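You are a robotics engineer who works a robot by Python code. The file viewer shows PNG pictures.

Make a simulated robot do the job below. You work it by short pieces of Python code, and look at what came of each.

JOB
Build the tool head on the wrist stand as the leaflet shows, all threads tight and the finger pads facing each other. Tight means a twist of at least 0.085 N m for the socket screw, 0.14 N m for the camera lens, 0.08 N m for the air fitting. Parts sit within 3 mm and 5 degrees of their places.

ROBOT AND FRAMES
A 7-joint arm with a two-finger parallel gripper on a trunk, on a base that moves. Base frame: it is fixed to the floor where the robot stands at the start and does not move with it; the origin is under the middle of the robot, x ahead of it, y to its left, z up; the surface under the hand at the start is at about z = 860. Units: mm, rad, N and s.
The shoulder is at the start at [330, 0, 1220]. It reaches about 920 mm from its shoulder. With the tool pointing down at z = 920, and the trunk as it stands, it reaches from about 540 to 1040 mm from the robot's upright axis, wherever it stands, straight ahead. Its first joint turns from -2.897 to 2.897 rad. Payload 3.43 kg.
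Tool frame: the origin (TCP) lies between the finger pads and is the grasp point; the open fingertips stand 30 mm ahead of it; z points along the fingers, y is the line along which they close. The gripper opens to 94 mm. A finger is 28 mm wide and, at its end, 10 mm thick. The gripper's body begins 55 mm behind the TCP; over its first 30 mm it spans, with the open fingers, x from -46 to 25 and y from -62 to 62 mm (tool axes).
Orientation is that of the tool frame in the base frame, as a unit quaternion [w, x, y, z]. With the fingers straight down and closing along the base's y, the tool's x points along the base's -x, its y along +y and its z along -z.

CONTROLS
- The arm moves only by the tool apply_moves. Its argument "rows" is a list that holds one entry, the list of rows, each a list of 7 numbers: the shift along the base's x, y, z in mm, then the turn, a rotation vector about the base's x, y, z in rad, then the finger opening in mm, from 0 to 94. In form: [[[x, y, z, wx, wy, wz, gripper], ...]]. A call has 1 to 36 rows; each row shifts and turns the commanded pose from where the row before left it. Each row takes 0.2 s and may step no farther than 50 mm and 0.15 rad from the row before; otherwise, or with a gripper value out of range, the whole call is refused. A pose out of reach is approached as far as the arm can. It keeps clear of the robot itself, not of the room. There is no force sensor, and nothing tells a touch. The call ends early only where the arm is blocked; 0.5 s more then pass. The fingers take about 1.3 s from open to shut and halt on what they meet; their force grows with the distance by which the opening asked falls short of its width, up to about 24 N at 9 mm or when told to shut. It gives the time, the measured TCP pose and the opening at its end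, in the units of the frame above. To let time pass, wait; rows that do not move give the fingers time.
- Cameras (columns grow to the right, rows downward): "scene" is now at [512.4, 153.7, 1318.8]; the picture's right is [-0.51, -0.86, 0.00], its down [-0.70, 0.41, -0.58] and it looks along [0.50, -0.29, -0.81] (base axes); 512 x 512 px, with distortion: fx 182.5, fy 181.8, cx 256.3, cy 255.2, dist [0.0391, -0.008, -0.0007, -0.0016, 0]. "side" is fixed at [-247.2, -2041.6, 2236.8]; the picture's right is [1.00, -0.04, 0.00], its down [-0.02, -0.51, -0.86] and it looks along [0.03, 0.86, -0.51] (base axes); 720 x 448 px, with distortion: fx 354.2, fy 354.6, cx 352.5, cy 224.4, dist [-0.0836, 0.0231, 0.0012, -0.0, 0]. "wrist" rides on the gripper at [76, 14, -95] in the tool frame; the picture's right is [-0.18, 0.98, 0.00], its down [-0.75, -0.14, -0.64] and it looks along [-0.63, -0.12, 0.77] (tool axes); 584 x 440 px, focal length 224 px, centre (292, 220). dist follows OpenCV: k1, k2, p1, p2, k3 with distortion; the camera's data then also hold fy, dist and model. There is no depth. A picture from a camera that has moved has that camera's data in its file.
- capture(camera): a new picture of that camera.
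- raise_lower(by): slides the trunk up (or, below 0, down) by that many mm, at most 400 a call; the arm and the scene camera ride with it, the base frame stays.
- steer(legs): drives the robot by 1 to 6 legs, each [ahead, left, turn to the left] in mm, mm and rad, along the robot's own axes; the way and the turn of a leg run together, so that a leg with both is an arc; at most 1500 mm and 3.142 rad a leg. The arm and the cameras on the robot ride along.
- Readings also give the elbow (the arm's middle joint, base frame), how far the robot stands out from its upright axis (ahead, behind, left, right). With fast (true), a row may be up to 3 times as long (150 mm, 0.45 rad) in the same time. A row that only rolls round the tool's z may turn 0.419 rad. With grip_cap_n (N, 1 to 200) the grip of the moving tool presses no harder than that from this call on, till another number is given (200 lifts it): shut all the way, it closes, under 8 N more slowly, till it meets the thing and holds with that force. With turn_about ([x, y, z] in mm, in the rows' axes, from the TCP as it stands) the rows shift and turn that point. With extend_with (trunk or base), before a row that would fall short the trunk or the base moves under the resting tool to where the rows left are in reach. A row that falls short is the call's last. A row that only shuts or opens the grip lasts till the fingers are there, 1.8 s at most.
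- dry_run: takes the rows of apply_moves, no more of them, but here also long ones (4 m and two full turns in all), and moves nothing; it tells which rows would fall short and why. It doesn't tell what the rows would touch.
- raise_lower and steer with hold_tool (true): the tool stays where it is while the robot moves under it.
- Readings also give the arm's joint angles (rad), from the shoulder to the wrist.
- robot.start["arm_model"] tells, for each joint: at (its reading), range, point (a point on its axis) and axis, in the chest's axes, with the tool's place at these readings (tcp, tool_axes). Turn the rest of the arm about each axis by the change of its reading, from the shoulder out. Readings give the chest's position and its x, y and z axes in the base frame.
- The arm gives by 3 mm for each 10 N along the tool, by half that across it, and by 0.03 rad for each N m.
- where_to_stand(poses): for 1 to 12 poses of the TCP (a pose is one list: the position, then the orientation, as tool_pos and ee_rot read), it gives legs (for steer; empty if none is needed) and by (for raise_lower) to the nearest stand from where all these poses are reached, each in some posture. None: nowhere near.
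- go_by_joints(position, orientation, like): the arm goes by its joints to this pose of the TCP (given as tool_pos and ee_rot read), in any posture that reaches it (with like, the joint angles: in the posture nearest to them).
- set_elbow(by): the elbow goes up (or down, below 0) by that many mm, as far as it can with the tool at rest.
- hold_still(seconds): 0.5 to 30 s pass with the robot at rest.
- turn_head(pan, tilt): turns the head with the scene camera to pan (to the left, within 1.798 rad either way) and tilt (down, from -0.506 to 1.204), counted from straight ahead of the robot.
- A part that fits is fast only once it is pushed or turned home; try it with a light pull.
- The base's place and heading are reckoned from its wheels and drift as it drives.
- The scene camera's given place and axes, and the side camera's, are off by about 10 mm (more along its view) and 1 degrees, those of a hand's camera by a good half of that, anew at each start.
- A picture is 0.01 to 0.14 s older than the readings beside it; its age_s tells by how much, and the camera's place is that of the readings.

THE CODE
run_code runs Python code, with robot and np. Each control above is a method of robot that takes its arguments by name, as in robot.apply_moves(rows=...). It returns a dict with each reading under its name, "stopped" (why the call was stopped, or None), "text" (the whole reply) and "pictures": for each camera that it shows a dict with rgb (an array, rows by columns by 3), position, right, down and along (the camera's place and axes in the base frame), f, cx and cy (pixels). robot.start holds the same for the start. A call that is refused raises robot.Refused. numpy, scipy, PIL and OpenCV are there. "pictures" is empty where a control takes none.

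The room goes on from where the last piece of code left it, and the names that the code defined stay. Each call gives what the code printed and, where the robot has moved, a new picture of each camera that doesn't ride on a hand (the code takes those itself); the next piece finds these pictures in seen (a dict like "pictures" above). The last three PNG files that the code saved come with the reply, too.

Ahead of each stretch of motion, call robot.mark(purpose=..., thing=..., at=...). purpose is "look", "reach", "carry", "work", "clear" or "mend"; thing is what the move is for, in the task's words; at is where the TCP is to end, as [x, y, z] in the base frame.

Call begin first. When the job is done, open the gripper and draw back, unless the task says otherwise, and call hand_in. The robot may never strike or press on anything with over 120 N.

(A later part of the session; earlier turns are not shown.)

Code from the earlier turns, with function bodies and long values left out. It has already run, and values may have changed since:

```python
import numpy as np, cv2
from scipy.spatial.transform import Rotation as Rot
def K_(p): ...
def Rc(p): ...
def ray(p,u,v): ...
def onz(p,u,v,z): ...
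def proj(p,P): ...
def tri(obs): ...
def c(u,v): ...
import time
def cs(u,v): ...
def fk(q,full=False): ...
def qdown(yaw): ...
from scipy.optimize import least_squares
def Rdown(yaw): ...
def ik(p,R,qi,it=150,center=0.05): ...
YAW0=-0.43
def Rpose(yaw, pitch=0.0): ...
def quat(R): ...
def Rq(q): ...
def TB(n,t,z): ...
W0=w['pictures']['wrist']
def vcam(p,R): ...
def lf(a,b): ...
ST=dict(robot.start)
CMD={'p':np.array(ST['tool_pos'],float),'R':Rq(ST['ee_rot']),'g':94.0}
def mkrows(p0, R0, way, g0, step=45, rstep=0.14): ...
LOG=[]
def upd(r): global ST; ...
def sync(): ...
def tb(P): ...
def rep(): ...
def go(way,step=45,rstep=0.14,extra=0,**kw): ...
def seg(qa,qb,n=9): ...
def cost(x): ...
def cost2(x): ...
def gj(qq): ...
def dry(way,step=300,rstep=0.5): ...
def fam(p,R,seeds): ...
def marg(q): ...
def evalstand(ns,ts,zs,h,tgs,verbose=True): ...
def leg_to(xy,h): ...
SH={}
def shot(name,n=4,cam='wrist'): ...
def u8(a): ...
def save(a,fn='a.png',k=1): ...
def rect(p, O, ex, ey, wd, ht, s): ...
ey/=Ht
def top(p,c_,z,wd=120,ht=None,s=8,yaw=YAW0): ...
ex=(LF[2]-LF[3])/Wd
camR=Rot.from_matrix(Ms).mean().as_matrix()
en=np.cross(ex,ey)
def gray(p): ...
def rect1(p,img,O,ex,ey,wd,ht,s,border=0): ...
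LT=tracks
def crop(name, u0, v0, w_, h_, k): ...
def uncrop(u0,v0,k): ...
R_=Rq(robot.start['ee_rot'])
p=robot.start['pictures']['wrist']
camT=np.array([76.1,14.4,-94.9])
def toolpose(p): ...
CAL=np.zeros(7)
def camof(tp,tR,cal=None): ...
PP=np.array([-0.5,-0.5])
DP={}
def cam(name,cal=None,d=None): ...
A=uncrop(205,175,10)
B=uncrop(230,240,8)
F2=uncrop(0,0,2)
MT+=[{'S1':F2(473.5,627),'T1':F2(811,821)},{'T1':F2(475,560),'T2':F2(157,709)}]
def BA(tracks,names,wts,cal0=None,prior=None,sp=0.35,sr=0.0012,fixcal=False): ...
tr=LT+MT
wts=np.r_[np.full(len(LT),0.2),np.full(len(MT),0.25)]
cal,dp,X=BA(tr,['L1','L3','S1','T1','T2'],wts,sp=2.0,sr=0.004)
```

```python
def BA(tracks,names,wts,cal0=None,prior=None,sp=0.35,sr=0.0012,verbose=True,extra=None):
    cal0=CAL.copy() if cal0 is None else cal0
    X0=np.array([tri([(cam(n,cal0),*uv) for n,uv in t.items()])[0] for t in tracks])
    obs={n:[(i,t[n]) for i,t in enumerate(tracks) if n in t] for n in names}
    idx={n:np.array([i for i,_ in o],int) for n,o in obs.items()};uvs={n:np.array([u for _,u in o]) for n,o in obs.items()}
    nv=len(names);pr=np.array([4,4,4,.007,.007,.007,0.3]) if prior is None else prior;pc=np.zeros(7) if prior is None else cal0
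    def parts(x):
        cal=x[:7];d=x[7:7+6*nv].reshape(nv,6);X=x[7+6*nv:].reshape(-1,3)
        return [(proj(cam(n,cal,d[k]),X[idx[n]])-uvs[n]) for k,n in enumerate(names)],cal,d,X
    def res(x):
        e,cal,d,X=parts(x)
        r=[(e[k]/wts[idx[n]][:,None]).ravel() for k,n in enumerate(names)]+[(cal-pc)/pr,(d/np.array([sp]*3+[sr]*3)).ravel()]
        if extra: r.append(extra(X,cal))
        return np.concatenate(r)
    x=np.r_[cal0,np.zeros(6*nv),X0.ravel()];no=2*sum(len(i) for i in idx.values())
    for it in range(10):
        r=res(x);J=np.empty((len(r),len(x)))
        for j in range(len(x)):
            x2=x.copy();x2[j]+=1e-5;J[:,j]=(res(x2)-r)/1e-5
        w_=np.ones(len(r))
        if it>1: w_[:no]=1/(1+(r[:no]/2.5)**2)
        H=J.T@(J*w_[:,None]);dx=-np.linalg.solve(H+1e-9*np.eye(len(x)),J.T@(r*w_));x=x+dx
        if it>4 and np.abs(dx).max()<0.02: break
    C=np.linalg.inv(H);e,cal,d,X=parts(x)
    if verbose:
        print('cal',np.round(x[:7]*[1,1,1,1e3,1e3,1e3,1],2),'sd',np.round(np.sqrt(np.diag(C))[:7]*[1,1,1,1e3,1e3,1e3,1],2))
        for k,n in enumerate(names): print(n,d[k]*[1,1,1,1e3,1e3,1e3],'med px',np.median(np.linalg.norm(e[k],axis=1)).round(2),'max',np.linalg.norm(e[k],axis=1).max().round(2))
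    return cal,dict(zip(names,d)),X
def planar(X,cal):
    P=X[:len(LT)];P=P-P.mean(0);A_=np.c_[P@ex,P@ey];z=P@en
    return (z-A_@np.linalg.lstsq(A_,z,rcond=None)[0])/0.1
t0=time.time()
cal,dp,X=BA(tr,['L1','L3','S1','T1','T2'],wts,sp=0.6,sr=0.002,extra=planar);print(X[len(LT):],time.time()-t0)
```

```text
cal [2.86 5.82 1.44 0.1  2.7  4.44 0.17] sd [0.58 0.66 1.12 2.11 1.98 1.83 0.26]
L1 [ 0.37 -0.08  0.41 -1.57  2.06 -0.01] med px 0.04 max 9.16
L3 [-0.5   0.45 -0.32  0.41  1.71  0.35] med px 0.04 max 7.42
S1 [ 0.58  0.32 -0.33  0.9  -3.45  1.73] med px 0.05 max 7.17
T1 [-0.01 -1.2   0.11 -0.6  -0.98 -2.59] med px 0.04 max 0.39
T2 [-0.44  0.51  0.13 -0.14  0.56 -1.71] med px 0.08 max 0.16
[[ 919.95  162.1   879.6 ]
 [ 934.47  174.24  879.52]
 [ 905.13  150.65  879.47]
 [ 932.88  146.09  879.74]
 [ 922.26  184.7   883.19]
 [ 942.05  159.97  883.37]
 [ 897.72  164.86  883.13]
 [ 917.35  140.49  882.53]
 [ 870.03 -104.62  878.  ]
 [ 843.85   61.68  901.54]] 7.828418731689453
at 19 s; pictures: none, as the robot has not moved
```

```python
CAL=cal.copy();DP.update(dp)
keep=[i for i,t in enumerate(LT) if max(np.linalg.norm(proj(cam(n),X[i])[0]-uv) for n,uv in t.items())<0.3]
LT=[LT[i] for i in keep];print(len(LT))
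def toolcam(name=None):
    c_=camof(np.zeros(3),np.eye(3))
    if name: c_['rgb']=SH[name]['rgb']
    return c_
def overlay(c_,u0,v0,w_,h_,k,lines=(),pts=(),gain=1.0,gam=1.0):
    im=np.ascontiguousarray(c_['rgb'][::-1,::-1][v0:v0+h_,u0:u0+w_])
    im=cv2.resize(im,None,fx=k,fy=k,interpolation=cv2.INTER_CUBIC);im=u8(255*(np.clip(im,0,255)/255)**gam*gain).copy()
    f=lambda P:((np.array([583,439])-proj(c_,P)-[u0,v0]+.5)*k-.5)
    for L in lines:
        col=(255,0,0)
        if isinstance(L,tuple): L,col=L
        cv2.polylines(im,[np.round(f(L)*16).astype(np.int32)],False,col,1,cv2.LINE_AA,4)
    for P in pts:
        x,y=np.round(f(P)[0]).astype(int);cv2.drawMarker(im,(int(x),int(y)),(255,255,0),cv2.MARKER_CROSS,12,1)
    return im
def fingerlines(op):
    out=[]
    for sg in (1,-1):
        y=sg*op/2
        out.append(np.array([[14,y,-30],[14,y,30],[-14,y,30],[-14,y,-30]]));out.append(np.array([[14,y,30],[14,y+sg*10,30],[14,y+sg*10,10]]))
    return out
tc=toolcam('T2')
save(np.hstack([overlay(tc,140,150,110,140,6,fingerlines(93.8),gam=0.7),overlay(tc,345,130,110,140,6,fingerlines(93.8),gam=0.7)]),'a.png')
save(top(cam('T2'),[919.95,162.1],879.6,100,220,5,yaw=2.27),'b.png')
save(top(cam('T1'),[919.95,162.1],879.6,100,220,5,yaw=2.27),'c.png')
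```

```text
149
at 19 s; pictures: a.png, b.png, c.png
```

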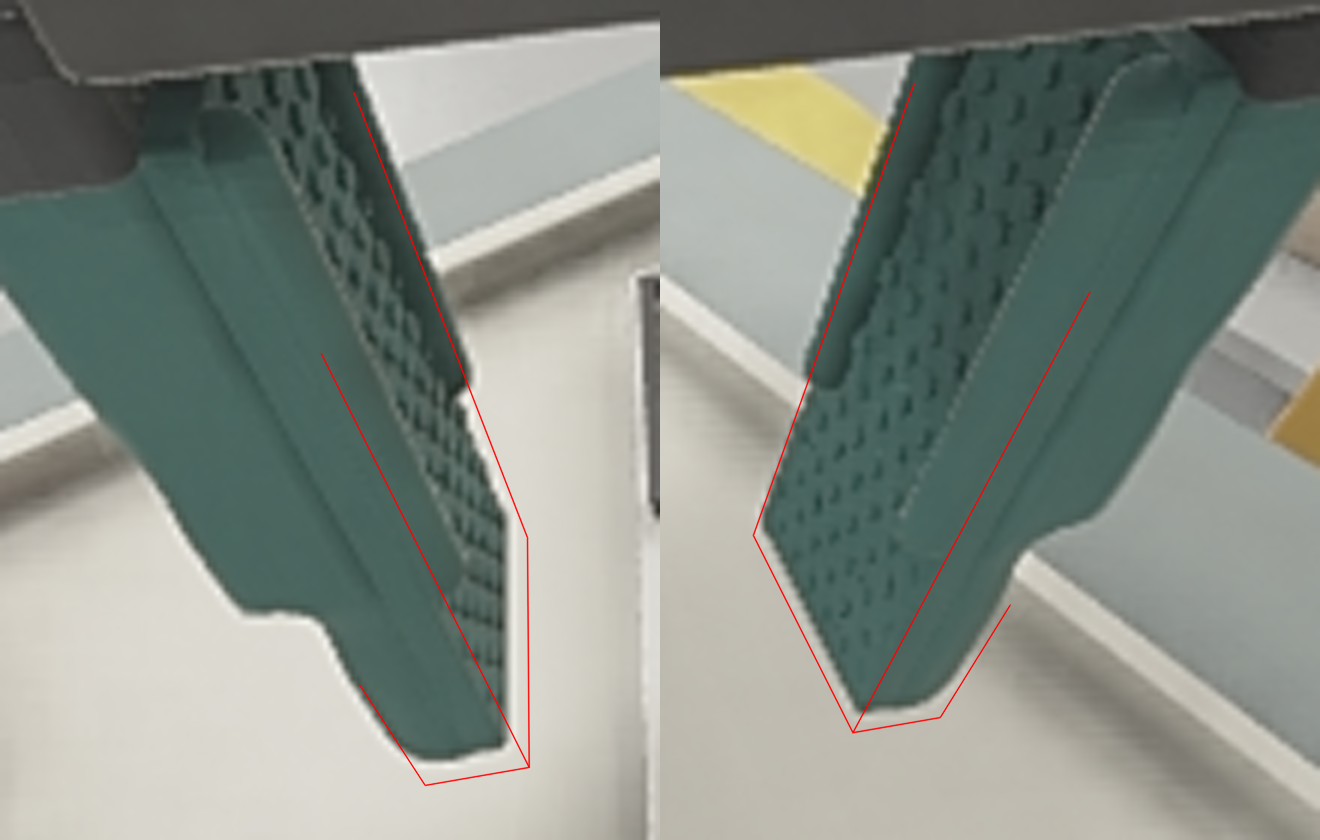

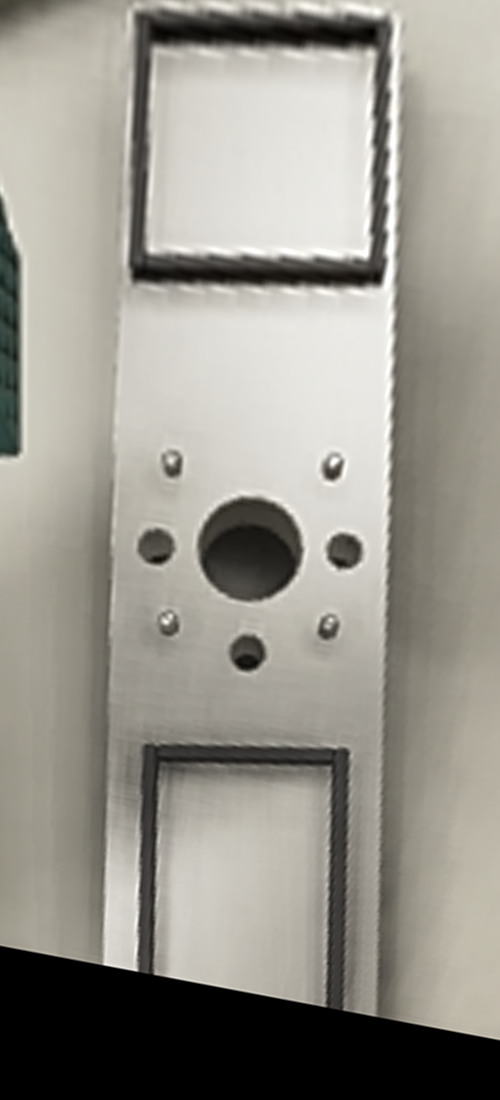

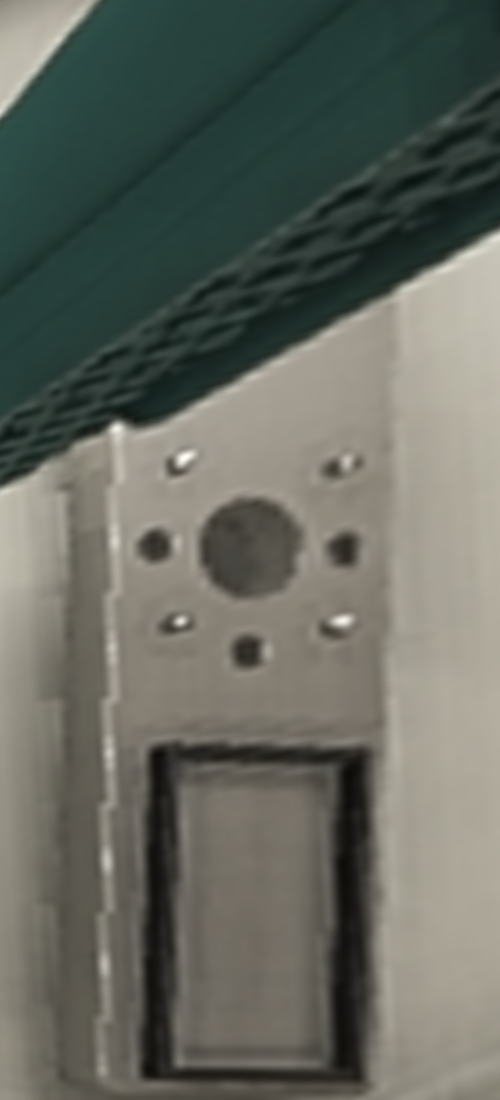

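```python
ERR=np.array([3.2,-1.3,0.2])
robot.mark(purpose='reach',thing='adapter plate',at=[920,162,898])
go([(np.array([920,162.1,922])-ERR,Rpose(2.2405),68)],extra=1);a=shot('T3')
tc=toolcam('T3')
save(overlay(tc,150,130,300,170,4.5,fingerlines(ST['opening']),gam=0.7),'a.png')
save(top(cam('T3'),[919.95,162.1],879.6,100,120,8,yaw=2.2405),'b.png')
```

```text
t 19.5 tcp [920.4 163.  922. ] err [ 3.6 -0.4  0.2] rerr(mrad) [-5.34 -1.86  1.51] open 68.0 q [-2.6  -0.93  1.56  1.39  0.94 -1.46 -1.05] stopped None
at 20 s; pictures: scene, side, a.png, b.png
```

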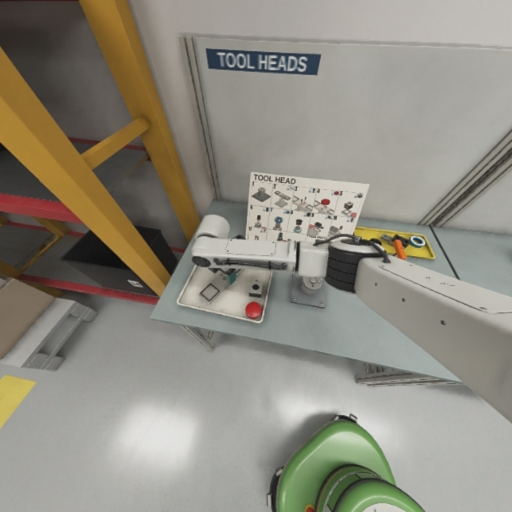

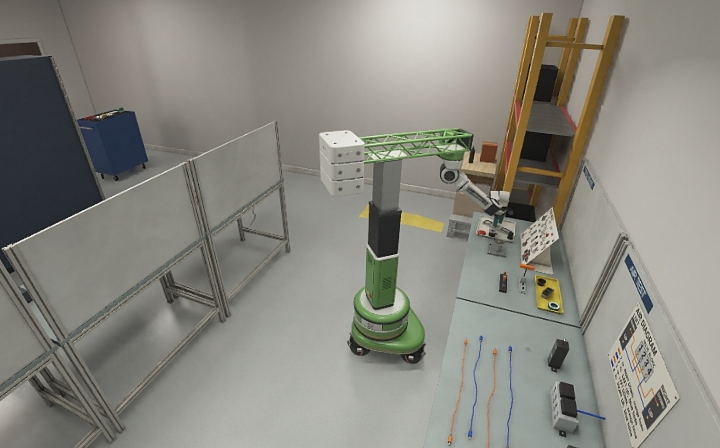

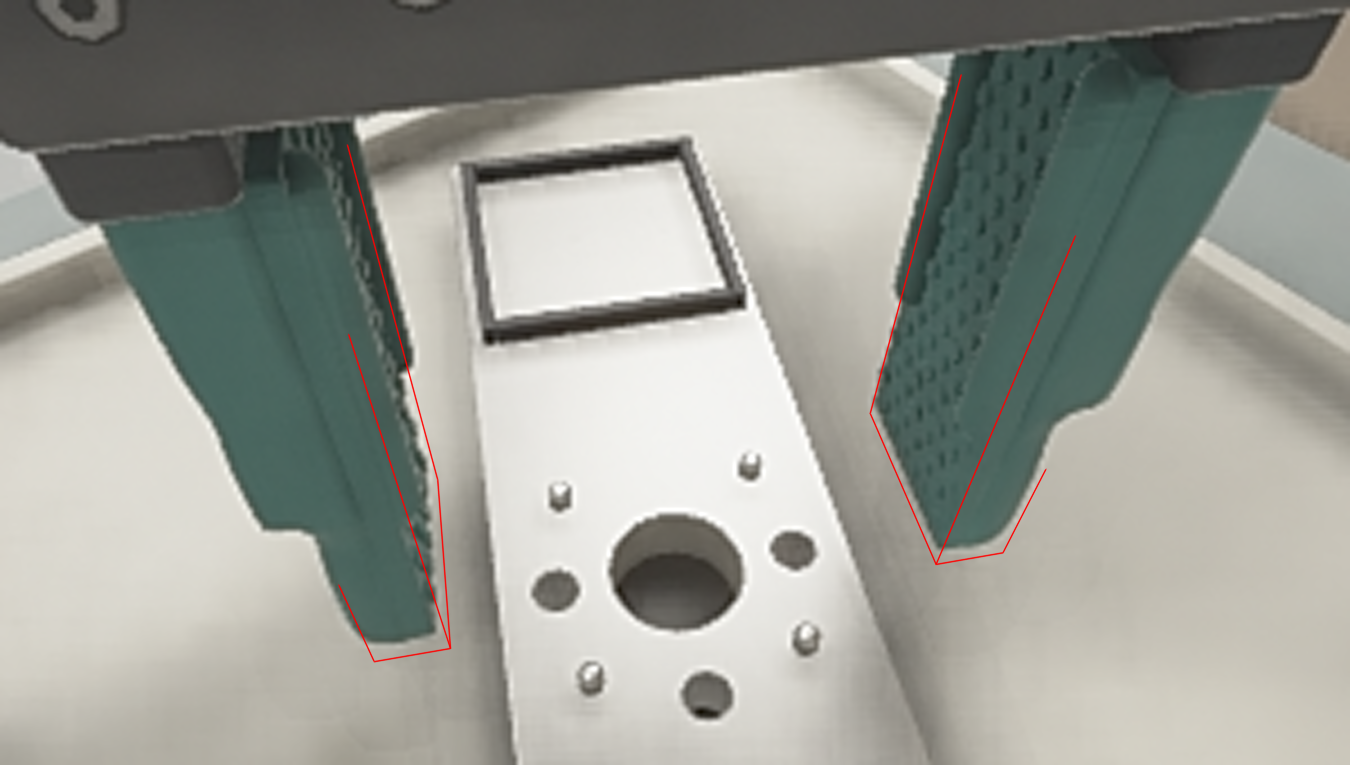

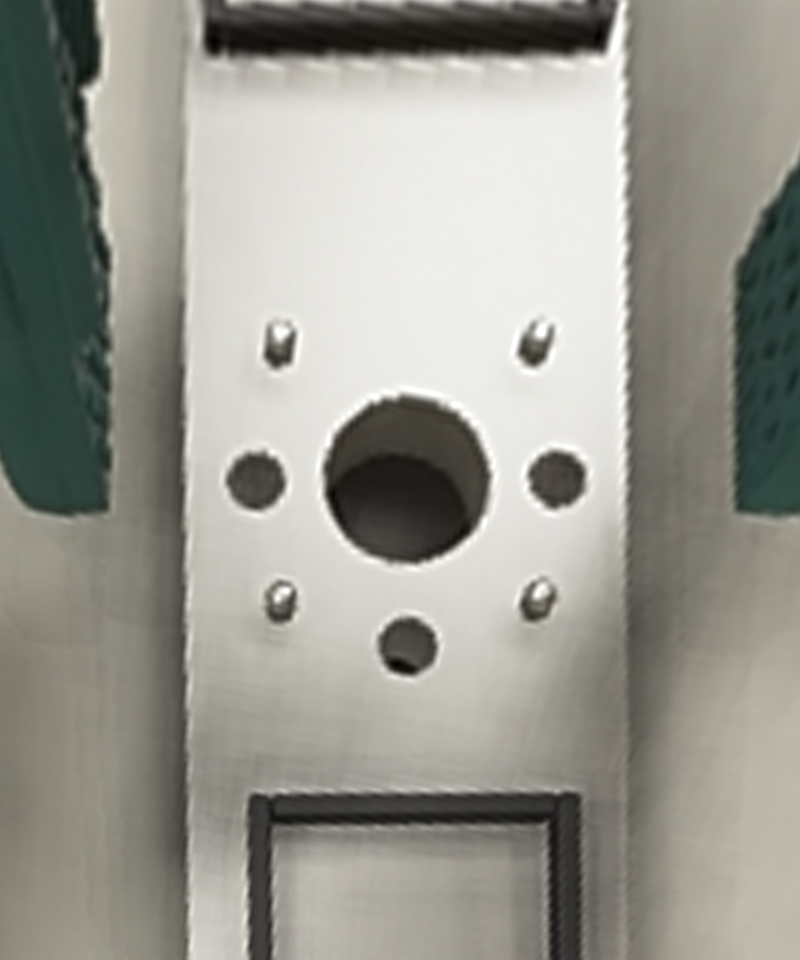

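```python
def trect(name,z,x0,x1,y0,y1,s,img=None):
    # tool-frame view of plane z: rows go with +x (towards the camera side), columns with -y
    c_=toolcam(name)
    if img is not None: c_['rgb']=img
    return rect(c_,np.array([x0,y1,z],float),np.array([0,-1.,0]),np.array([1.,0,0]),y1-y0,x1-x0,s)
def greenness(name):
    a=SH[name]['rgb'];return (a[...,1]-a[...,0])/(a.sum(2)/3+10)
for name in ('T2','T1','S1','T3'):
    g=trect(name,30,-25,25,-70,70,10,gray(SH[name]));out=[]
    op=SH[name]['open']
    for sg in (1,-1):
        # inner edge, rows x=-5..7
        prof=g[200:320].mean(0);c0=int((70-sg*op/2)*10);w_=prof[c0-35:c0+35];d=np.abs(np.gradient(cv2.GaussianBlur(w_[None],(0,0),2)[0]));i=d.argmax();ii=np.arange(i-5,i+6);e=(ii*d[ii]).sum()/d[ii].sum()
        y=70-(c0-35+e+.5)/10
        cc=int((70-(y+sg*4))*10);prof=g[:,cc-15:cc+15].mean(1)[330:440];d=np.abs(np.gradient(prof));i=d.argmax();ii=np.arange(i-5,i+6);e=(ii*d[ii]).sum()/d[ii].sum()
        out+=[y,-25+(330+e+.5)/10]
    print(name,op,np.array(out),'sep',out[0]-out[2],'mid',(out[0]+out[2])/2)
save(np.vstack([trect('T2',30,-25,25,-70,70,10),trect('T3',30,-25,25,-70,70,10)]),'a.png');print(camT+CAL[:3])
```

```text
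T2 93.8 [ 49.03  11.75 -48.37  12.13] sep 97.40336099995845 mid 0.3328272958390315
T1 93.8 [ 49.04  11.75 -48.36  12.23] sep 97.39820906851745 mid 0.33624369967895973
S1 93.8 [ 48.97  11.84 -48.36  12.22] sep 97.33012983057733 mid 0.30521243702580136
T3 68.0 [ 35.56  11.85 -35.13  12.23] sep 70.69182970212074 mid 0.2150413538289122
[ 78.96  20.22 -93.46]
at 20 s; pictures: a.png
```

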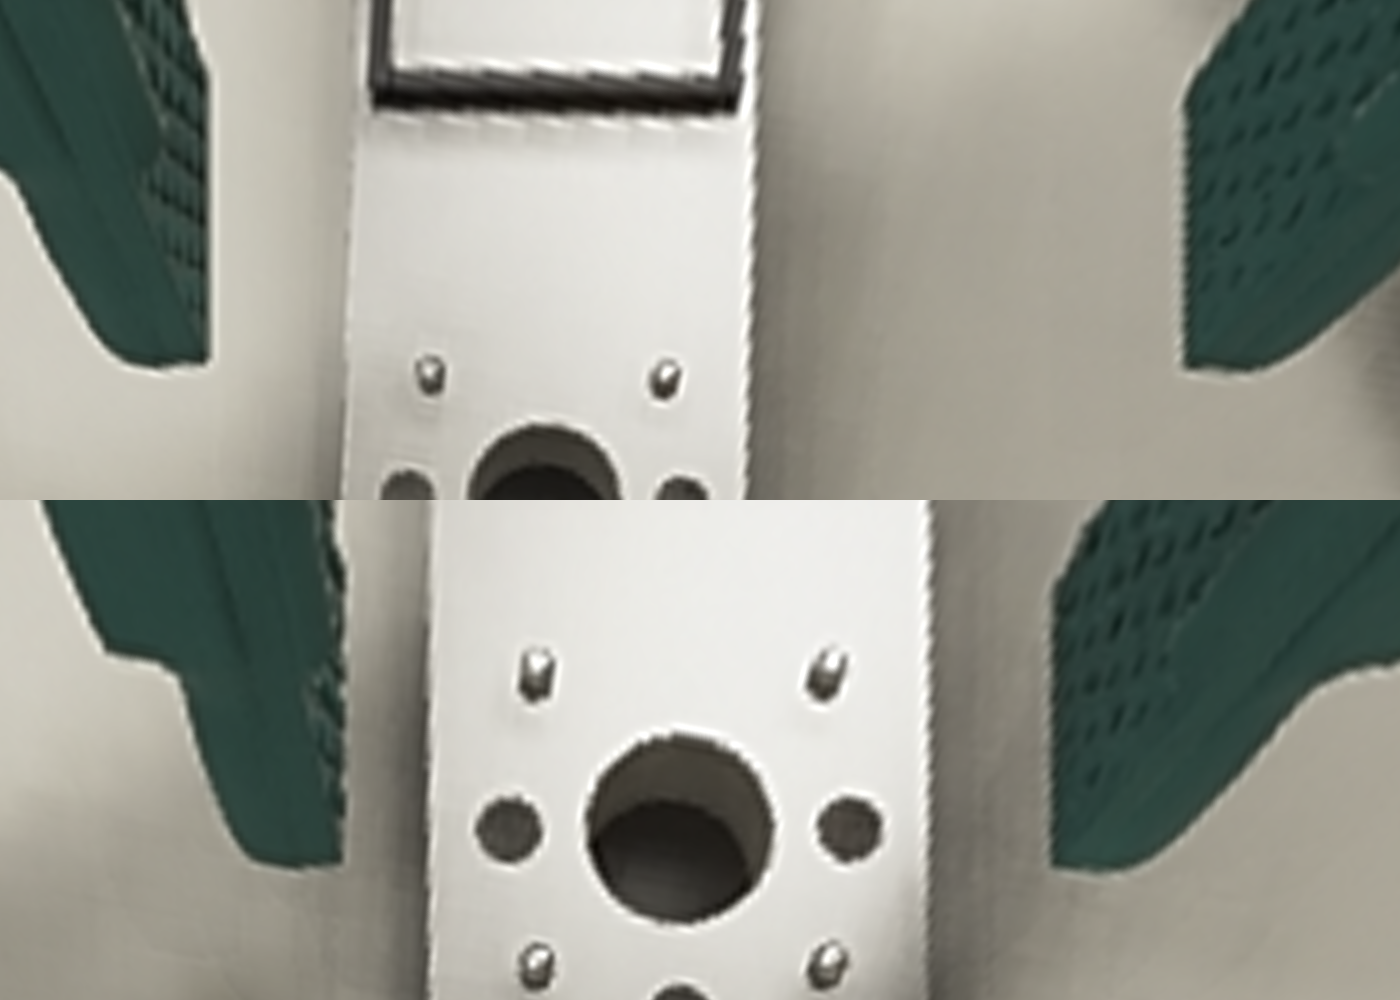

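```python
from scipy.ndimage import map_coordinates,gaussian_filter1d
def samp(c_,P,img=None):
    uv=proj(c_,P.reshape(-1,3));im=gray(c_) if img is None else img
    return map_coordinates(im,[uv[:,1],uv[:,0]],order=3,mode='nearest').reshape(P.shape[:-1])
def edgepts(c_,C,r,dr=1.2,sign=0,a0=0,a1=2*np.pi,n=60,img=None):
    C=np.array(C,float);an=np.linspace(a0,a1,n,endpoint=False);rs=np.arange(-dr,dr+1e-6,0.05)+r
    D=np.c_[np.cos(an),np.sin(an),0*an];P=C+D[:,None,:]*rs[None,:,None]
    g=gaussian_filter1d(samp(c_,P,img),3,axis=1,order=1,mode='nearest');g=np.abs(g) if sign==0 else g*sign
    i=g.argmax(1);ok=(i>1)&(i<len(rs)-2)
    return (C+D*rs[i][:,None])[ok],g.max(1)[ok]
def fitc(c_,C,r,dr=1.2,sign=0,a0=0,a1=2*np.pi,fixr=False,img=None,it=3):
    C=np.array(C,float)
    for k in range(it):
        P,w_=edgepts(c_,C,r,dr,sign,a0,a1,img=img);w_=np.sqrt(np.clip(w_/np.median(w_),0,1))
        f=lambda x:(np.linalg.norm(P[:,:2]-x[:2],axis=1)-(r if fixr else x[2]))*w_
        s_=least_squares(f,[C[0],C[1],r],loss='cauchy',f_scale=0.15);C[:2]=s_.x[:2];r=r if fixr else s_.x[2];dr=max(0.7,dr*0.7)
    return C,r,float(np.median(np.abs(s_.fun)))
for k,r_ in enumerate([10.4,3.5,3.5,3.5]):
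    P=X[len(X)-len(MT)+k].copy()
    for n in ('T2','T3'):
        C,rr,e=fitc(cam(n),P,r_,1.6,sign=1);print(k,n,C,round(rr,2),round(e,2));MT[k][n]=proj(cam(n),C)[0]
def fingercon(cal):
    # fingertip rectangle centre seen along the same rays must be at (0,0,30)
    c_=camof(np.zeros(3),np.eye(3),cal)
    P=np.array([onz(c_,*uv,30) for uv in FUV])
    return np.r_[(P[0,1]-P[1,1]-93.8)/0.2,(P[0,1]+P[1,1])/2/0.15,((P[0,0]+P[1,0])/2-13.5)/0.5,(P[0,0]-P[1,0])/0.4]
FUV=proj(toolcam(),[[11.78,49.02,30],[12.2,-48.36,30]])
tr=LT+MT;wts=np.r_[np.full(len(LT),0.12),np.full(len(MT),0.2)]
cal,dp,X=BA(tr,['L1','L3','S1','T1','T2','T3'],wts,sp=0.8,sr=0.0025,extra=lambda X,cal:np.r_[planar(X,cal),fingercon(cal)]);print(X[len(LT):],fingercon(cal))
CAL=cal.copy();DP.update(dp)
```

```text
0 T2 [919.86 162.25 879.6 ] 10.43 0.07
0 T3 [920.62 162.65 879.6 ] 10.41 0.07
1 T2 [934.56 174.13 879.52] 3.57 0.07
1 T3 [935.29 174.44 879.52] 3.56 0.06
2 T2 [905.1  150.59 879.47] 3.62 0.04
2 T3 [905.93 150.89 879.47] 3.6 0.06
3 T2 [932.87 146.02 879.74] 3.56 0.06
3 T3 [933.67 146.36 879.74] 3.63 0.06
cal [ 2.73  4.73  5.77  0.38  3.35  3.83 -0.06] sd [0.46 0.34 0.32 2.39 2.13 1.74 0.24]
L1 [-0.    0.76 -0.25 -0.25  3.05  0.2 ] med px 0.03 max 0.11
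L3 [-1.19  1.37 -1.09  0.88  1.94  0.4 ] med px 0.04 max 0.18
S1 [ 1.3  -0.71  0.36  0.53 -4.82  1.7 ] med px 0.04 max 0.23
T1 [-0.07 -1.33  1.11 -0.8  -1.6  -2.8 ] med px 0.03 max 0.45
T2 [ 0.15  0.39 -0.05 -0.24  0.21 -1.91] med px 0.09 max 0.15
T3 [-0.18 -0.49 -0.09 -0.21  0.09 -0.14] med px 0.03 max 0.04
[[ 921.15  162.85  875.05]
 [ 935.84  174.73  874.97]
 [ 906.38  151.16  874.79]
 [ 934.22  146.56  875.2 ]
 [ 923.57  185.27  878.64]
 [ 943.42  160.49  878.89]
 [ 898.95  165.46  878.4 ]
 [ 918.64  141.04  877.83]
 [ 871.83 -106.45  871.09]
 [ 844.78   61.94  896.46]] [ 1.16  0.12  1.53 -0.83]
at 20 s; pictures: none, as the robot has not moved
```

```python
def actual(name=None):
    if name: c_=cam(name);return c_['tp'],c_['tR']
    return np.array(ST['tool_pos'],float),Rq(ST['ee_rot'])
def comp(way,name=None):
    p,R=actual(name);e=p-CMD['p'];E=R@CMD['R'].T
    return [((np.array(w_[0],float)-e),(None if w_[1] is None else E.T@w_[1]))+tuple(w_[2:]) for w_ in way]
def grip(g,**kw):
    r=upd(robot.apply_moves(rows=[[[0,0,0,0,0,0,g]]],**kw));CMD['g']=g;rep();return r
def up(dz,**kw): return go([(CMD['p']+[0,0,dz],None,None)],**kw)
go(comp([([921.1,162.8,896.5],Rpose(2.2405),68)],'T3'),step=15)
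grip(0)
robot.mark(purpose='carry',thing='adapter plate',at=[803,-129,965])
up(45,step=25);a=shot('T4')
save(a['rgb'][::-1,::-1],'a.png',2);save(trect('T4',21.5,-60,60,-50,50,8),'b.png')
```

```text
t 20.3 tcp [918.  163.7 895.2] err [ 0.29  0.21 -0.59] rerr(mrad) [-3.81  6.41 -4.32] open 68.0 q [-2.63 -0.91  1.55  1.3   0.94 -1.4  -1.07] stopped None
t 21.7 tcp [919.1 163.8 896.3] err [1.39 0.31 0.51] rerr(mrad) [-1.96  1.05  1.02] open 56.3 q [-2.62 -0.91  1.55  1.31  0.93 -1.4  -1.07] stopped None
t 22.6 tcp [919.4 163.2 940.4] err [ 1.69 -0.29 -0.39] rerr(mrad) [-3.76  1.93  0.14] open 56.3 q [-2.58 -0.94  1.58  1.43  0.95 -1.5  -1.04] stopped None
at 23 s; pictures: scene, side, a.png, b.png
```

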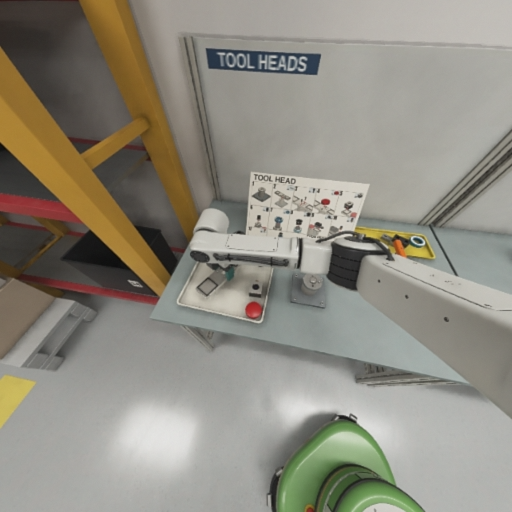

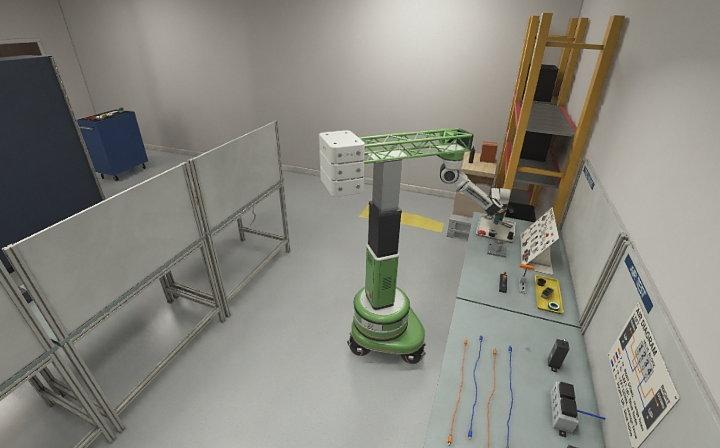

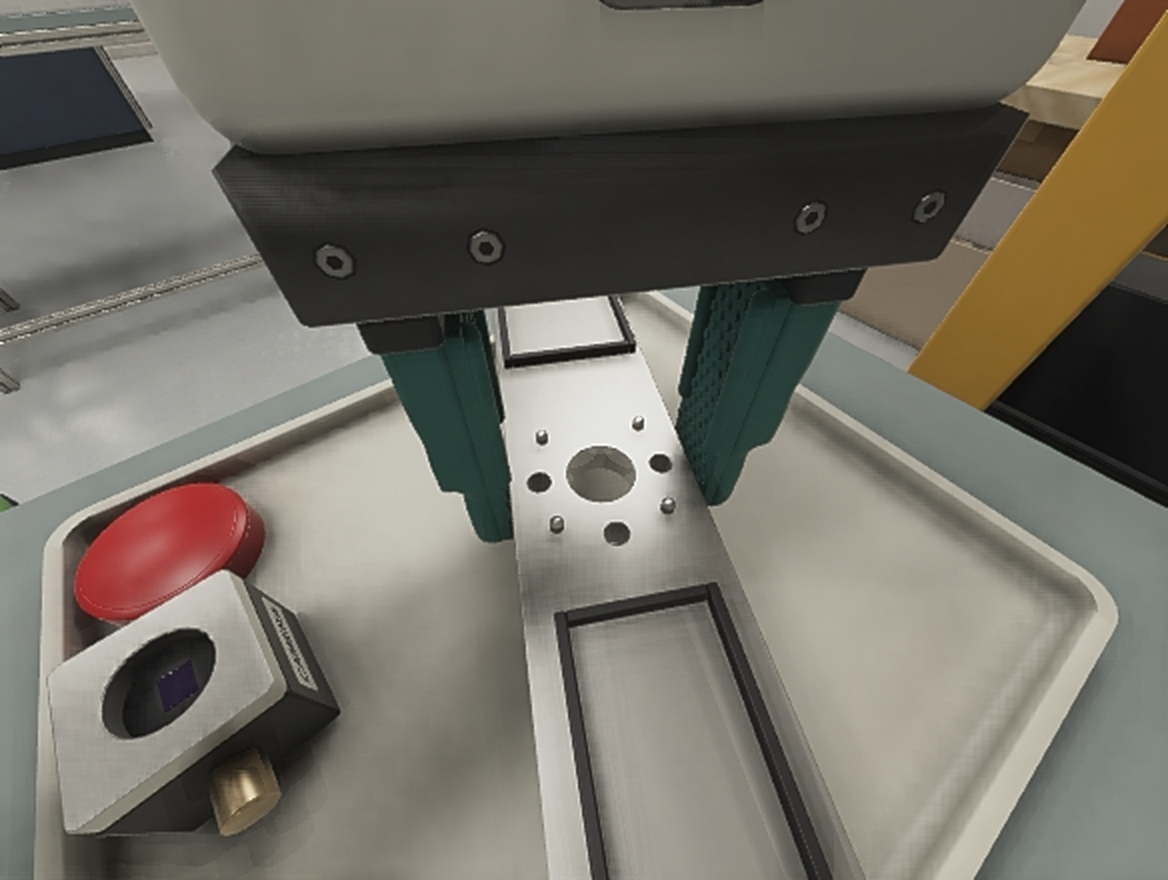

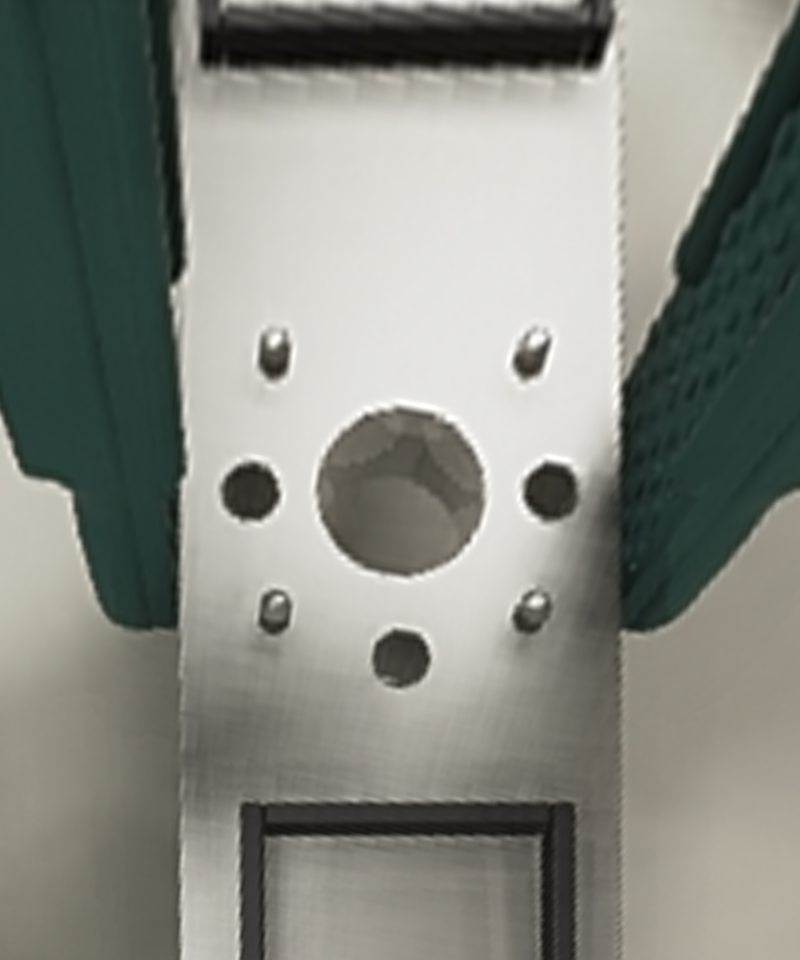

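```python
tc=toolcam('T4');PH=[]
for P,r_ in [([1.3,0,21.5],10.4),([1.3,-18.8,21.5],3.6),([1.3,18.8,21.5],3.6),([22.2,0,21.5],3.6)]:
    C,rr,e=fitc(tc,P,r_,1.2,sign=1);print(C,rr,e);PH.append(C)
print('spacing',np.linalg.norm(PH[1]-PH[2]),np.linalg.norm(X[len(LT)+1]-X[len(LT)+2]),np.linalg.norm(X[len(LT)+0]-X[len(LT)+3]))
S1n=SH['S1']
def topinv(c_,z,wd,ht,s,yaw):
    up_=np.array([np.cos(yaw),np.sin(yaw),0]);ex_=np.array([up_[1],-up_[0],0])
    O=np.array([c_[0],c_[1],z])-ex_*wd/2+up_*ht/2
    return lambda x,y:O+ex_*(x+.5)/s-up_*(y+.5)/s
ti=topinv([803,-129],944,100,100,9,YAW0);c1=cam('S1')
uv={k:proj(S1n,ti(*v))[0] for k,v in dict(h1=(487,227),h2=(493,555),fl=(491,389),boss=(492,372),pin=(677,372),sBL=(167,178),sBR=(763,163),sFR=(778,758)).items()}
for z in (934,938,942):
    h1=fitc(c1,onz(c1,*uv['h1'],z),3.1,0.8);h2=fitc(c1,onz(c1,*uv['h2'],z),3.1,0.8,sign=1);fl=fitc(c1,onz(c1,*uv['fl'],z),30,1.5)
    print(z,h1,h2,fl,np.linalg.norm(h1[0]-h2[0]),(h1[0]+h2[0])/2)
sc={}
for k in ('sBL','sBR','sFR'):
    sc[k]=fitc(c1,onz(c1,*uv[k],871.1),2.5,1.0,sign=1);print(k,sc[k])
print((sc['sBL'][0]+sc['sFR'][0])/2,sc['sBL'][0]-sc['sBR'][0],sc['sBR'][0]-sc['sFR'][0],c1['position'])
```

```text
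[ 1.51 -0.15 21.5 ] 10.51396116951899 0.05300412879529017
[  1.49 -18.97  21.5 ] 3.5380670754402077 0.05755371953850445
[ 1.5  18.66 21.5 ] 3.6200031560241723 0.057814035673825794
[22.36 -0.14 21.5 ] 3.6342972639772895 0.05360354326998061
spacing 37.63032522207727 37.729125596887116 20.883012146039263
934 (array([ 826.08, -138.7 ,  934.  ]), np.float64(2.9955527184907567), 0.11299874904604867) (array([ 791.59, -123.63,  934.  ]), np.float64(3.2775263079191856), 0.06878061897912097) (array([ 809.09, -131.07,  934.  ]), np.float64(30.891880564515386), 0.11581056719164624) 37.63778382958544 [ 808.83 -131.17  934.  ]
938 (array([ 824.97, -138.03,  938.  ]), np.float64(2.917407954300261), 0.10894996538356932) (array([ 791.35, -123.31,  938.  ]), np.float64(3.198836255750188), 0.06394584369349543) (array([ 808.41, -130.56,  938.  ]), np.float64(30.120729998055094), 0.1136835691161058) 36.697742081114946 [ 808.16 -130.67  938.  ]
942 (array([ 823.88, -137.34,  942.  ]), np.float64(2.8461196630714007), 0.10191407058992409) (array([ 791.11, -123.  ,  942.  ]), np.float64(3.119360600679599), 0.06455861942082156) (array([ 807.74, -130.06,  942.  ]), np.float64(29.351738722091294), 0.1045894837473184) 35.76542414234328 [ 807.49 -130.17  942.  ]
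sBL (array([ 871.92, -106.3 ,  871.1 ]), np.float64(2.681245769522644), 0.09573502521548329)
sBR (array([ 834.15, -193.68,  871.1 ]), np.float64(2.867549163744973), 0.12046438390520575)
sFR (array([ 747.08, -156.44,  871.1 ]), np.float64(2.784248367768169), 0.09480197534143858)
[ 809.5  -131.37  871.1 ] [37.77 87.38  0.  ] [ 87.07 -37.24   0.  ] [ 781.76 -111.1  1094.61]
at 23 s; pictures: none, as the robot has not moved
```

```python
SC=np.array([809.0,-131.1,934.0]);SA=-0.407
def place(target,R,off):
    # TCP so that the tool-frame point off lies at target
    return np.array(target,float)-R@np.array(off,float)
RP=Rpose(SA+np.pi/2);offP=[1.5,-0.15,33.5]
robot.mark(purpose='carry',thing='adapter plate',at=place(SC,RP,offP).tolist())
go([([912,145,985],Rpose(2.15),0),(place(SC+[8,25,32],RP,offP),Rpose(1.25),0),(place(SC+[0,0,19],RP,offP),RP,0,15)],step=40,extra=1)
a=shot('P1');save(a['rgb'][::-1,::-1],'a.png',2)
save(top(cam('P1'),SC,871.1,160,160,6,yaw=SA+np.pi/2),'b.png')
```

```text
t 25.2 tcp [ 810.2 -129.7  985.8] err [ 0.74 -0.04 -0.7 ] rerr(mrad) [-2.2   3.34  1.11] open 56.3 q [-1.56 -0.82  1.34  2.11  0.81 -1.78 -0.32] stopped None
at 25 s; pictures: scene, side, a.png, b.png
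```

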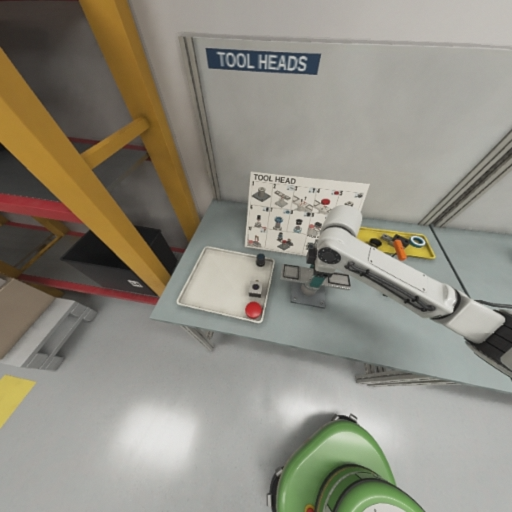

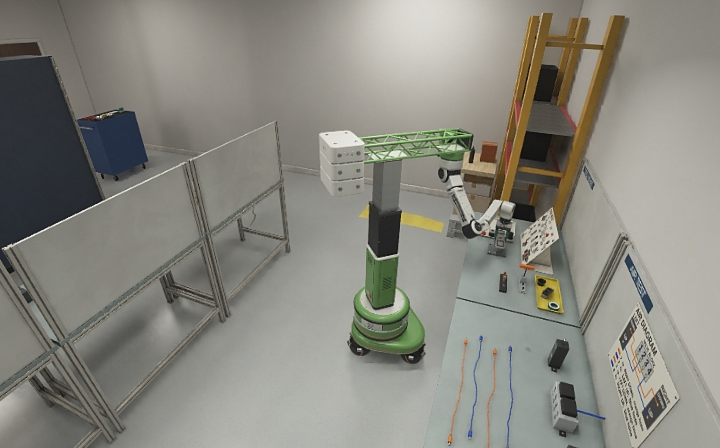

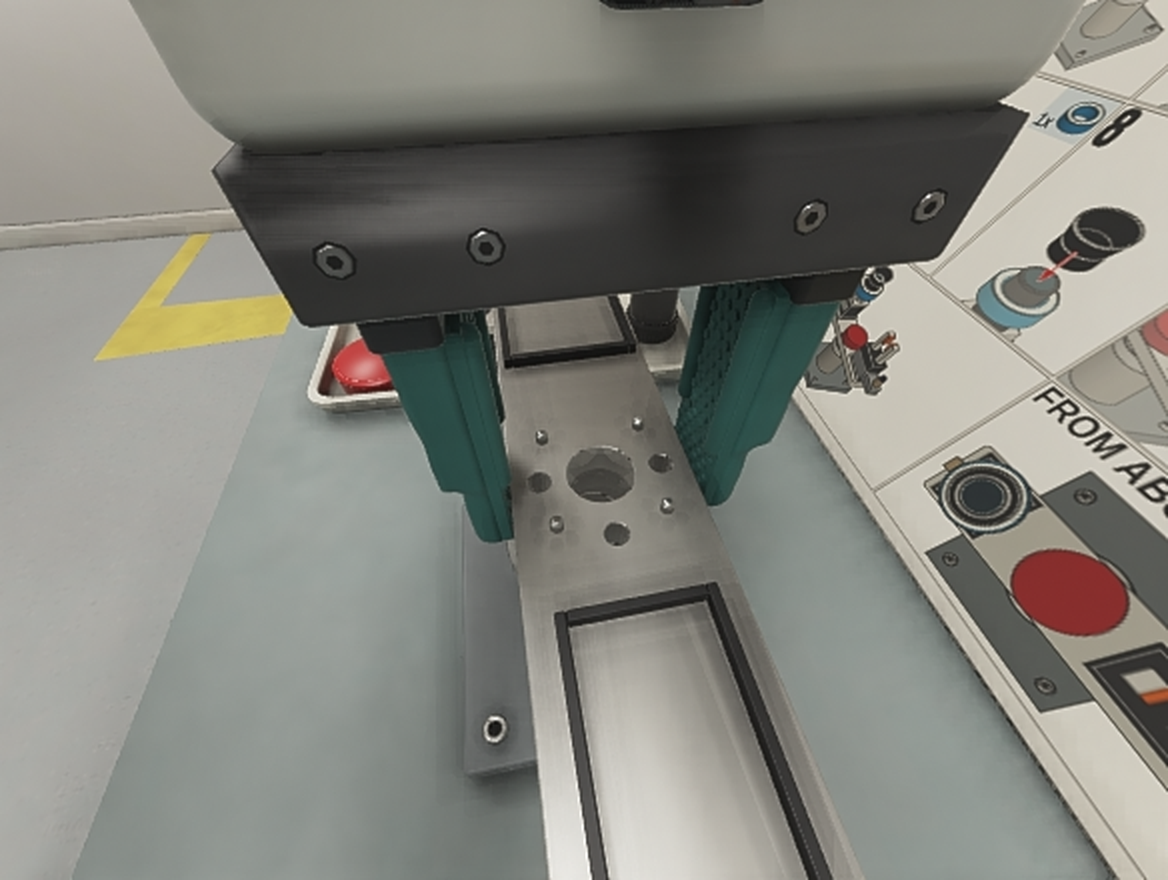

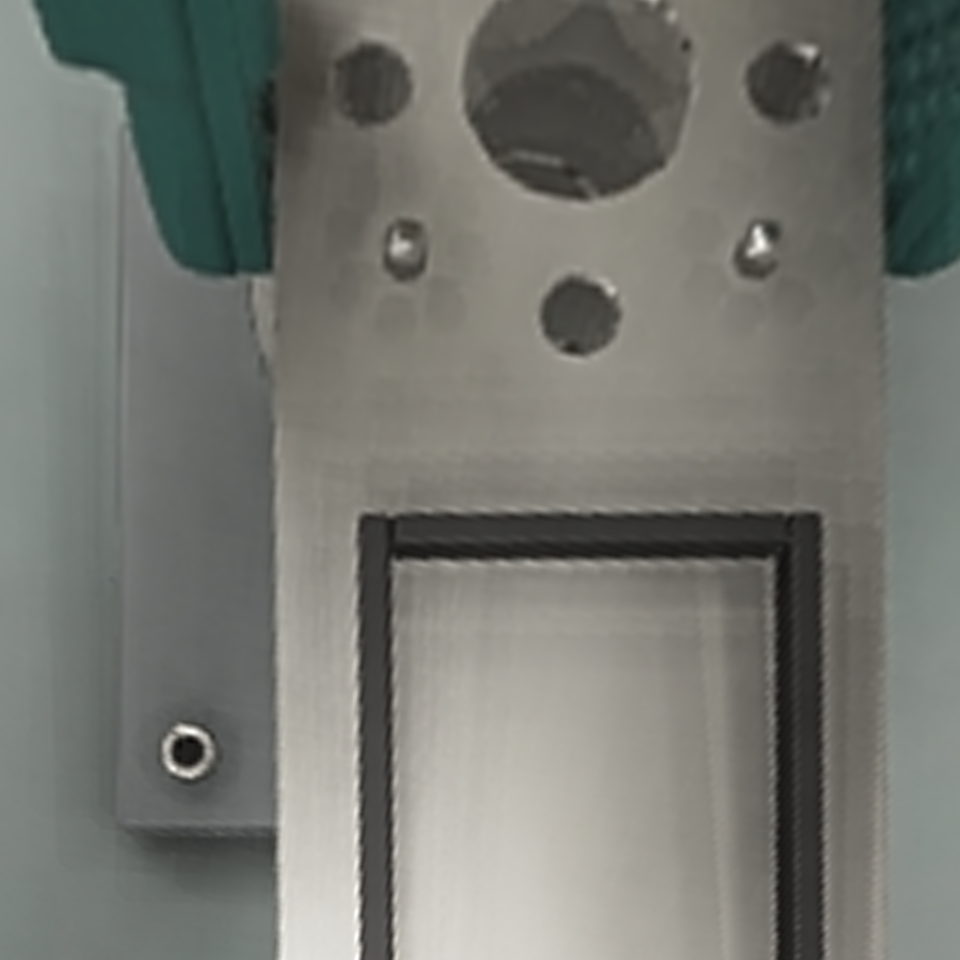

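```python
XL=X[:len(LT)].copy()
def leafplane():
    global LO,Lx,Ly,Ln
    m=XL.mean(0);Ln=np.linalg.svd(XL-m)[2][2];Ln*=np.sign(Ln@en);Lx=ex-Ln*(ex@Ln);Lx/=np.linalg.norm(Lx);Ly=np.cross(Ln,Lx);LO=m
leafplane()
def patch(c_,img,P,h,s=2):
    g=np.arange(-h,h+1)/s;Q=P+g[None,:,None]*Lx+g[:,None,None]*Ly
    d=(Q.reshape(-1,3)-c_['position'])@c_['along']
    if d.min()<20: return None
    uv=proj(c_,Q.reshape(-1,3))
    if uv.min()<1 or uv[:,0].max()>582 or uv[:,1].max()>438: return None
    uv=uv.astype(np.float32).reshape(Q.shape[:2]+(2,))
    return cv2.GaussianBlur(cv2.remap(img,uv[...,0],uv[...,1],cv2.INTER_CUBIC),(0,0),1.2)
def match_leaf(name,thr=0.93,sr=10):
    c_=cam(name);g=gray(c_);out={};G={n:(cam(n),gray(SH[n])) for n in ('L3','L1','S1')};h=14
    for i,t in enumerate(LT):
        ref=[n for n in ('L3','L1','S1') if n in t][0];P=XL[i]
        win=patch(c_,g,P,h+sr)
        if win is None: continue
        tp_=patch(*G[ref],P,h)
        if tp_ is None: continue
        cc=cv2.matchTemplate(win,tp_,cv2.TM_CCOEFF_NORMED);_,mx,_,(a,b)=cv2.minMaxLoc(cc)
        if mx<thr or a in(0,2*sr) or b in (0,2*sr): continue
        Hs=np.array([[cc[b,a+1]-2*cc[b,a]+cc[b,a-1],(cc[b+1,a+1]+cc[b-1,a-1]-cc[b+1,a-1]-cc[b-1,a+1])/4],[0,cc[b+1,a]-2*cc[b,a]+cc[b-1,a]]]);Hs[1,0]=Hs[0,1]
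        d=-np.linalg.solve(Hs,[(cc[b,a+1]-cc[b,a-1])/2,(cc[b+1,a]-cc[b-1,a])/2])
        if np.abs(d).max()>1: continue
        out[i]=proj(c_,P+Lx*(a-sr+d[0])/2+Ly*(b-sr+d[1])/2)[0]
    return out
def localize(name,extra=(),sp=0.8,sr=0.0025,leaf=True,verbose=True):
    m=match_leaf(name) if leaf else {}
    P=np.array([XL[i] for i in m]+[e[0] for e in extra]).reshape(-1,3);U=np.array(list(m.values())+[e[1] for e in extra]).reshape(-1,2)
    w_=np.r_[np.full(len(m),0.2),[e[2] if len(e)>2 else 0.15 for e in extra]]
    if len(P)==0: print('no points');return m
    def f(d):
        r=((proj(cam(name,d=d),P)-U)/w_[:,None]).ravel();r=np.sign(r)*np.sqrt(2*9*(np.sqrt(1+r**2/9)-1))
        return np.r_[r,d/np.array([sp]*3+[sr]*3)]
    s_=least_squares(f,np.zeros(6),x_scale=[1,1,1,.003,.003,.003]);DP[name]=s_.x
    e=np.linalg.norm(proj(cam(name),P)-U,axis=1)
    if verbose: print(name,'n',len(m),'d',s_.x*[1,1,1,1e3,1e3,1e3],'sd',np.sqrt(np.diag(np.linalg.inv(s_.jac.T@s_.jac)))[:3],'med',np.median(e).round(2),'extra',e[len(m):])
    return m
m=localize('P1')
c_=cam('P1');C,rr,e=fitc(c_,sc['sFR'][0],2.7,2.0,sign=1);C,rr,e=fitc(c_,onz(c_,*F2(494,729),871.1),2.7,1.0,sign=1);print(C,rr,sc['sFR'][0])
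for i,u in m.items(): LT[i]['P1']=u
MT[8]['S1']=proj(cam('S1'),sc['sBL'][0])[0]
C2=fitc(cam('T1'),onz(cam('T1'),*F2(811,821),871.1),2.7,1.0,sign=1);print(C2);MT[8]['T1']=proj(cam('T1'),C2[0])[0]
MT.append({'S1':proj(cam('S1'),sc['sFR'][0])[0],'P1':proj(c_,C)[0]})
tr=LT+MT;wts=np.r_[np.full(len(LT),0.12),np.full(len(MT),0.15)];wts[len(LT)+4:len(LT)+8]=0.5;wts[len(LT)+9]=0.5
cal,dp,X=BA(tr,['L1','L3','S1','T1','T2','T3','P1'],wts,sp=0.8,sr=0.0025,extra=lambda X,cal:np.r_[planar(X,cal),fingercon(cal)]);print(X[len(LT):],fingercon(cal))
```

```text
P1 n 35 d [ 0.27 -2.48  1.06 -3.67 -1.69  2.93] sd [0.15 0.29 0.33] med 0.06 extra []
[ 746.82 -156.21  871.1 ] 2.800234160782188 [ 747.08 -156.44  871.1 ]
(array([ 872.15, -106.37,  871.1 ]), np.float64(2.6290355968201524), 0.053494604934476)
cal [2.91 4.92 5.58 1.58 1.94 3.29 0.03] sd [0.39 0.31 0.29 1.82 1.95 1.63 0.19]
L1 [-0.64  0.85 -0.52 -0.46  3.27 -0.37] med px 0.03 max 0.11
L3 [-1.39  1.35 -0.81  0.75  1.99 -0.34] med px 0.04 max 0.17
S1 [ 1.51 -0.2   0.13  1.06 -4.94  0.4 ] med px 0.04 max 0.19
T1 [ 0.12 -0.98  0.62  0.48 -0.41 -4.43] med px 0.03 max 0.47
T2 [ 0.05  0.5   0.07  0.11  0.05 -0.79] med px 0.07 max 0.23
T3 [-0.2  -0.45 -0.12 -0.22  0.12 -0.2 ] med px 0.02 max 0.04
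P1 [ 0.54 -1.06  0.65 -1.29 -0.99  2.55] med px 0.03 max 0.28
[[ 921.24  162.91  874.53]
 [ 935.97  174.89  874.35]
 [ 906.44  151.14  874.34]
 [ 934.33  146.61  874.57]
 [ 923.67  185.37  878.15]
 [ 943.56  160.62  878.21]
 [ 899.02  165.44  878.03]
 [ 918.76  140.99  877.36]
 [ 871.24 -105.76  872.47]
 [ 844.84   61.73  896.32]
 [ 747.06 -155.29  872.59]] [ 1.54 -0.03  2.12 -0.79]
at 25 s; pictures: none, as the robot has not moved
```

```python
CAL=cal.copy();DP.update(dp);XL=X[:len(LT)].copy();leafplane()
c1=cam('S1')
for z in (933.5,):
    h1=fitc(c1,onz(c1,*uv['h1'],z),3.1,0.8);h2=fitc(c1,onz(c1,*uv['h2'],z),3.1,0.8,sign=1);fl=fitc(c1,onz(c1,*uv['fl'],z),30.8,1.5)
    print(z,h1,h2,fl,np.linalg.norm(h1[0]-h2[0]),(h1[0]+h2[0])/2)
for k in ('sBL','sBR','sFR'): sc[k]=fitc(c1,onz(c1,*uv[k],872.5),2.7,1.0,sign=1)
print((sc['sBL'][0]+sc['sFR'][0])/2,sc['sBL'][0]-sc['sBR'][0],sc['sBR'][0]-sc['sFR'][0])
def circ(C,r,n=60,a0=0,a1=2*np.pi):
    an=np.linspace(a0,a1,n);return np.array(C,float)+r*np.c_[np.cos(an),np.sin(an),0*an]
SC=fl[0].copy()
for z in (940,943,946): print(z,fitc(c1,onz(c1,*uv['boss'],z),8.6,0.8,sign=1))
cp=cam('P1');tc=toolcam('P1');PH=[]
for P,r_ in [([1.5,0,21.5],10.4),([1.5,-18.8,21.5],3.6),([1.5,18.8,21.5],3.6),([22.3,0,21.5],3.6)]:
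    C,rr,e=fitc(tc,P,r_,0.9,sign=1);print(C,rr,e);PH.append(C)
offP=np.mean(PH[:3],0)+[0,0,12]
print('hole bottom',cp['tp']+cp['tR']@offP,'stand',SC,'tilt',cp['tR'][:,2],'yaw',np.arctan2(-cp['tR'][1,0],-cp['tR'][0,0]),SA+np.pi/2)
save(overlay(cp,240,205,120,90,10,[circ(SC,30.9),(circ(SC+[0,0,8],10),(0,255,0))],gam=0.8),'a.png')
save(overlay(c1,235,285,120,125,8,[circ(SC,30.9),(circ(SC+[0,0,8],10),(0,255,0)),(circ(SC,10),(0,0,255))],gam=0.8),'b.png')
```

```text
933.5 (array([ 826.06, -138.06,  933.5 ]), np.float64(2.9978521631183837), 0.106783517618255) (array([ 791.52, -122.89,  933.5 ]), np.float64(3.2875093600278174), 0.07046104119703799) (array([ 809.04, -130.36,  933.5 ]), np.float64(30.953578351922314), 0.10124131673286836) 37.71935435742728 [ 808.79 -130.48  933.5 ]
[ 809.08 -130.51  872.5 ] [37.64 86.7   0.  ] [ 86.42 -37.11   0.  ]
940 (array([ 809.54, -130.75,  940.  ]), np.float64(8.226568442987203), 0.14022248780115937)
943 (array([ 809.01, -130.36,  943.  ]), np.float64(8.058951186607457), 0.12451326354902274)
946 (array([ 808.48, -129.95,  946.  ]), np.float64(7.897103582474268), 0.13317626248108336)
[ 1.98  0.14 21.5 ] 10.299191197806776 0.11174810552187786
[  1.78 -18.77  21.5 ] 3.5344085287485214 0.11190295119178573
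[ 1.78 18.63 21.5 ] 3.6391619839159675 0.08730321669160801
[22.78 -0.07 21.5 ] 3.559369884644368 0.05314193512434029
hole bottom [ 810.31 -132.09  953.36] stand [ 809.04 -130.36  933.5 ] tilt [-0. -0. -1.] yaw 1.169734706173733 1.1637963267948965
at 25 s; pictures: a.png, b.png
```

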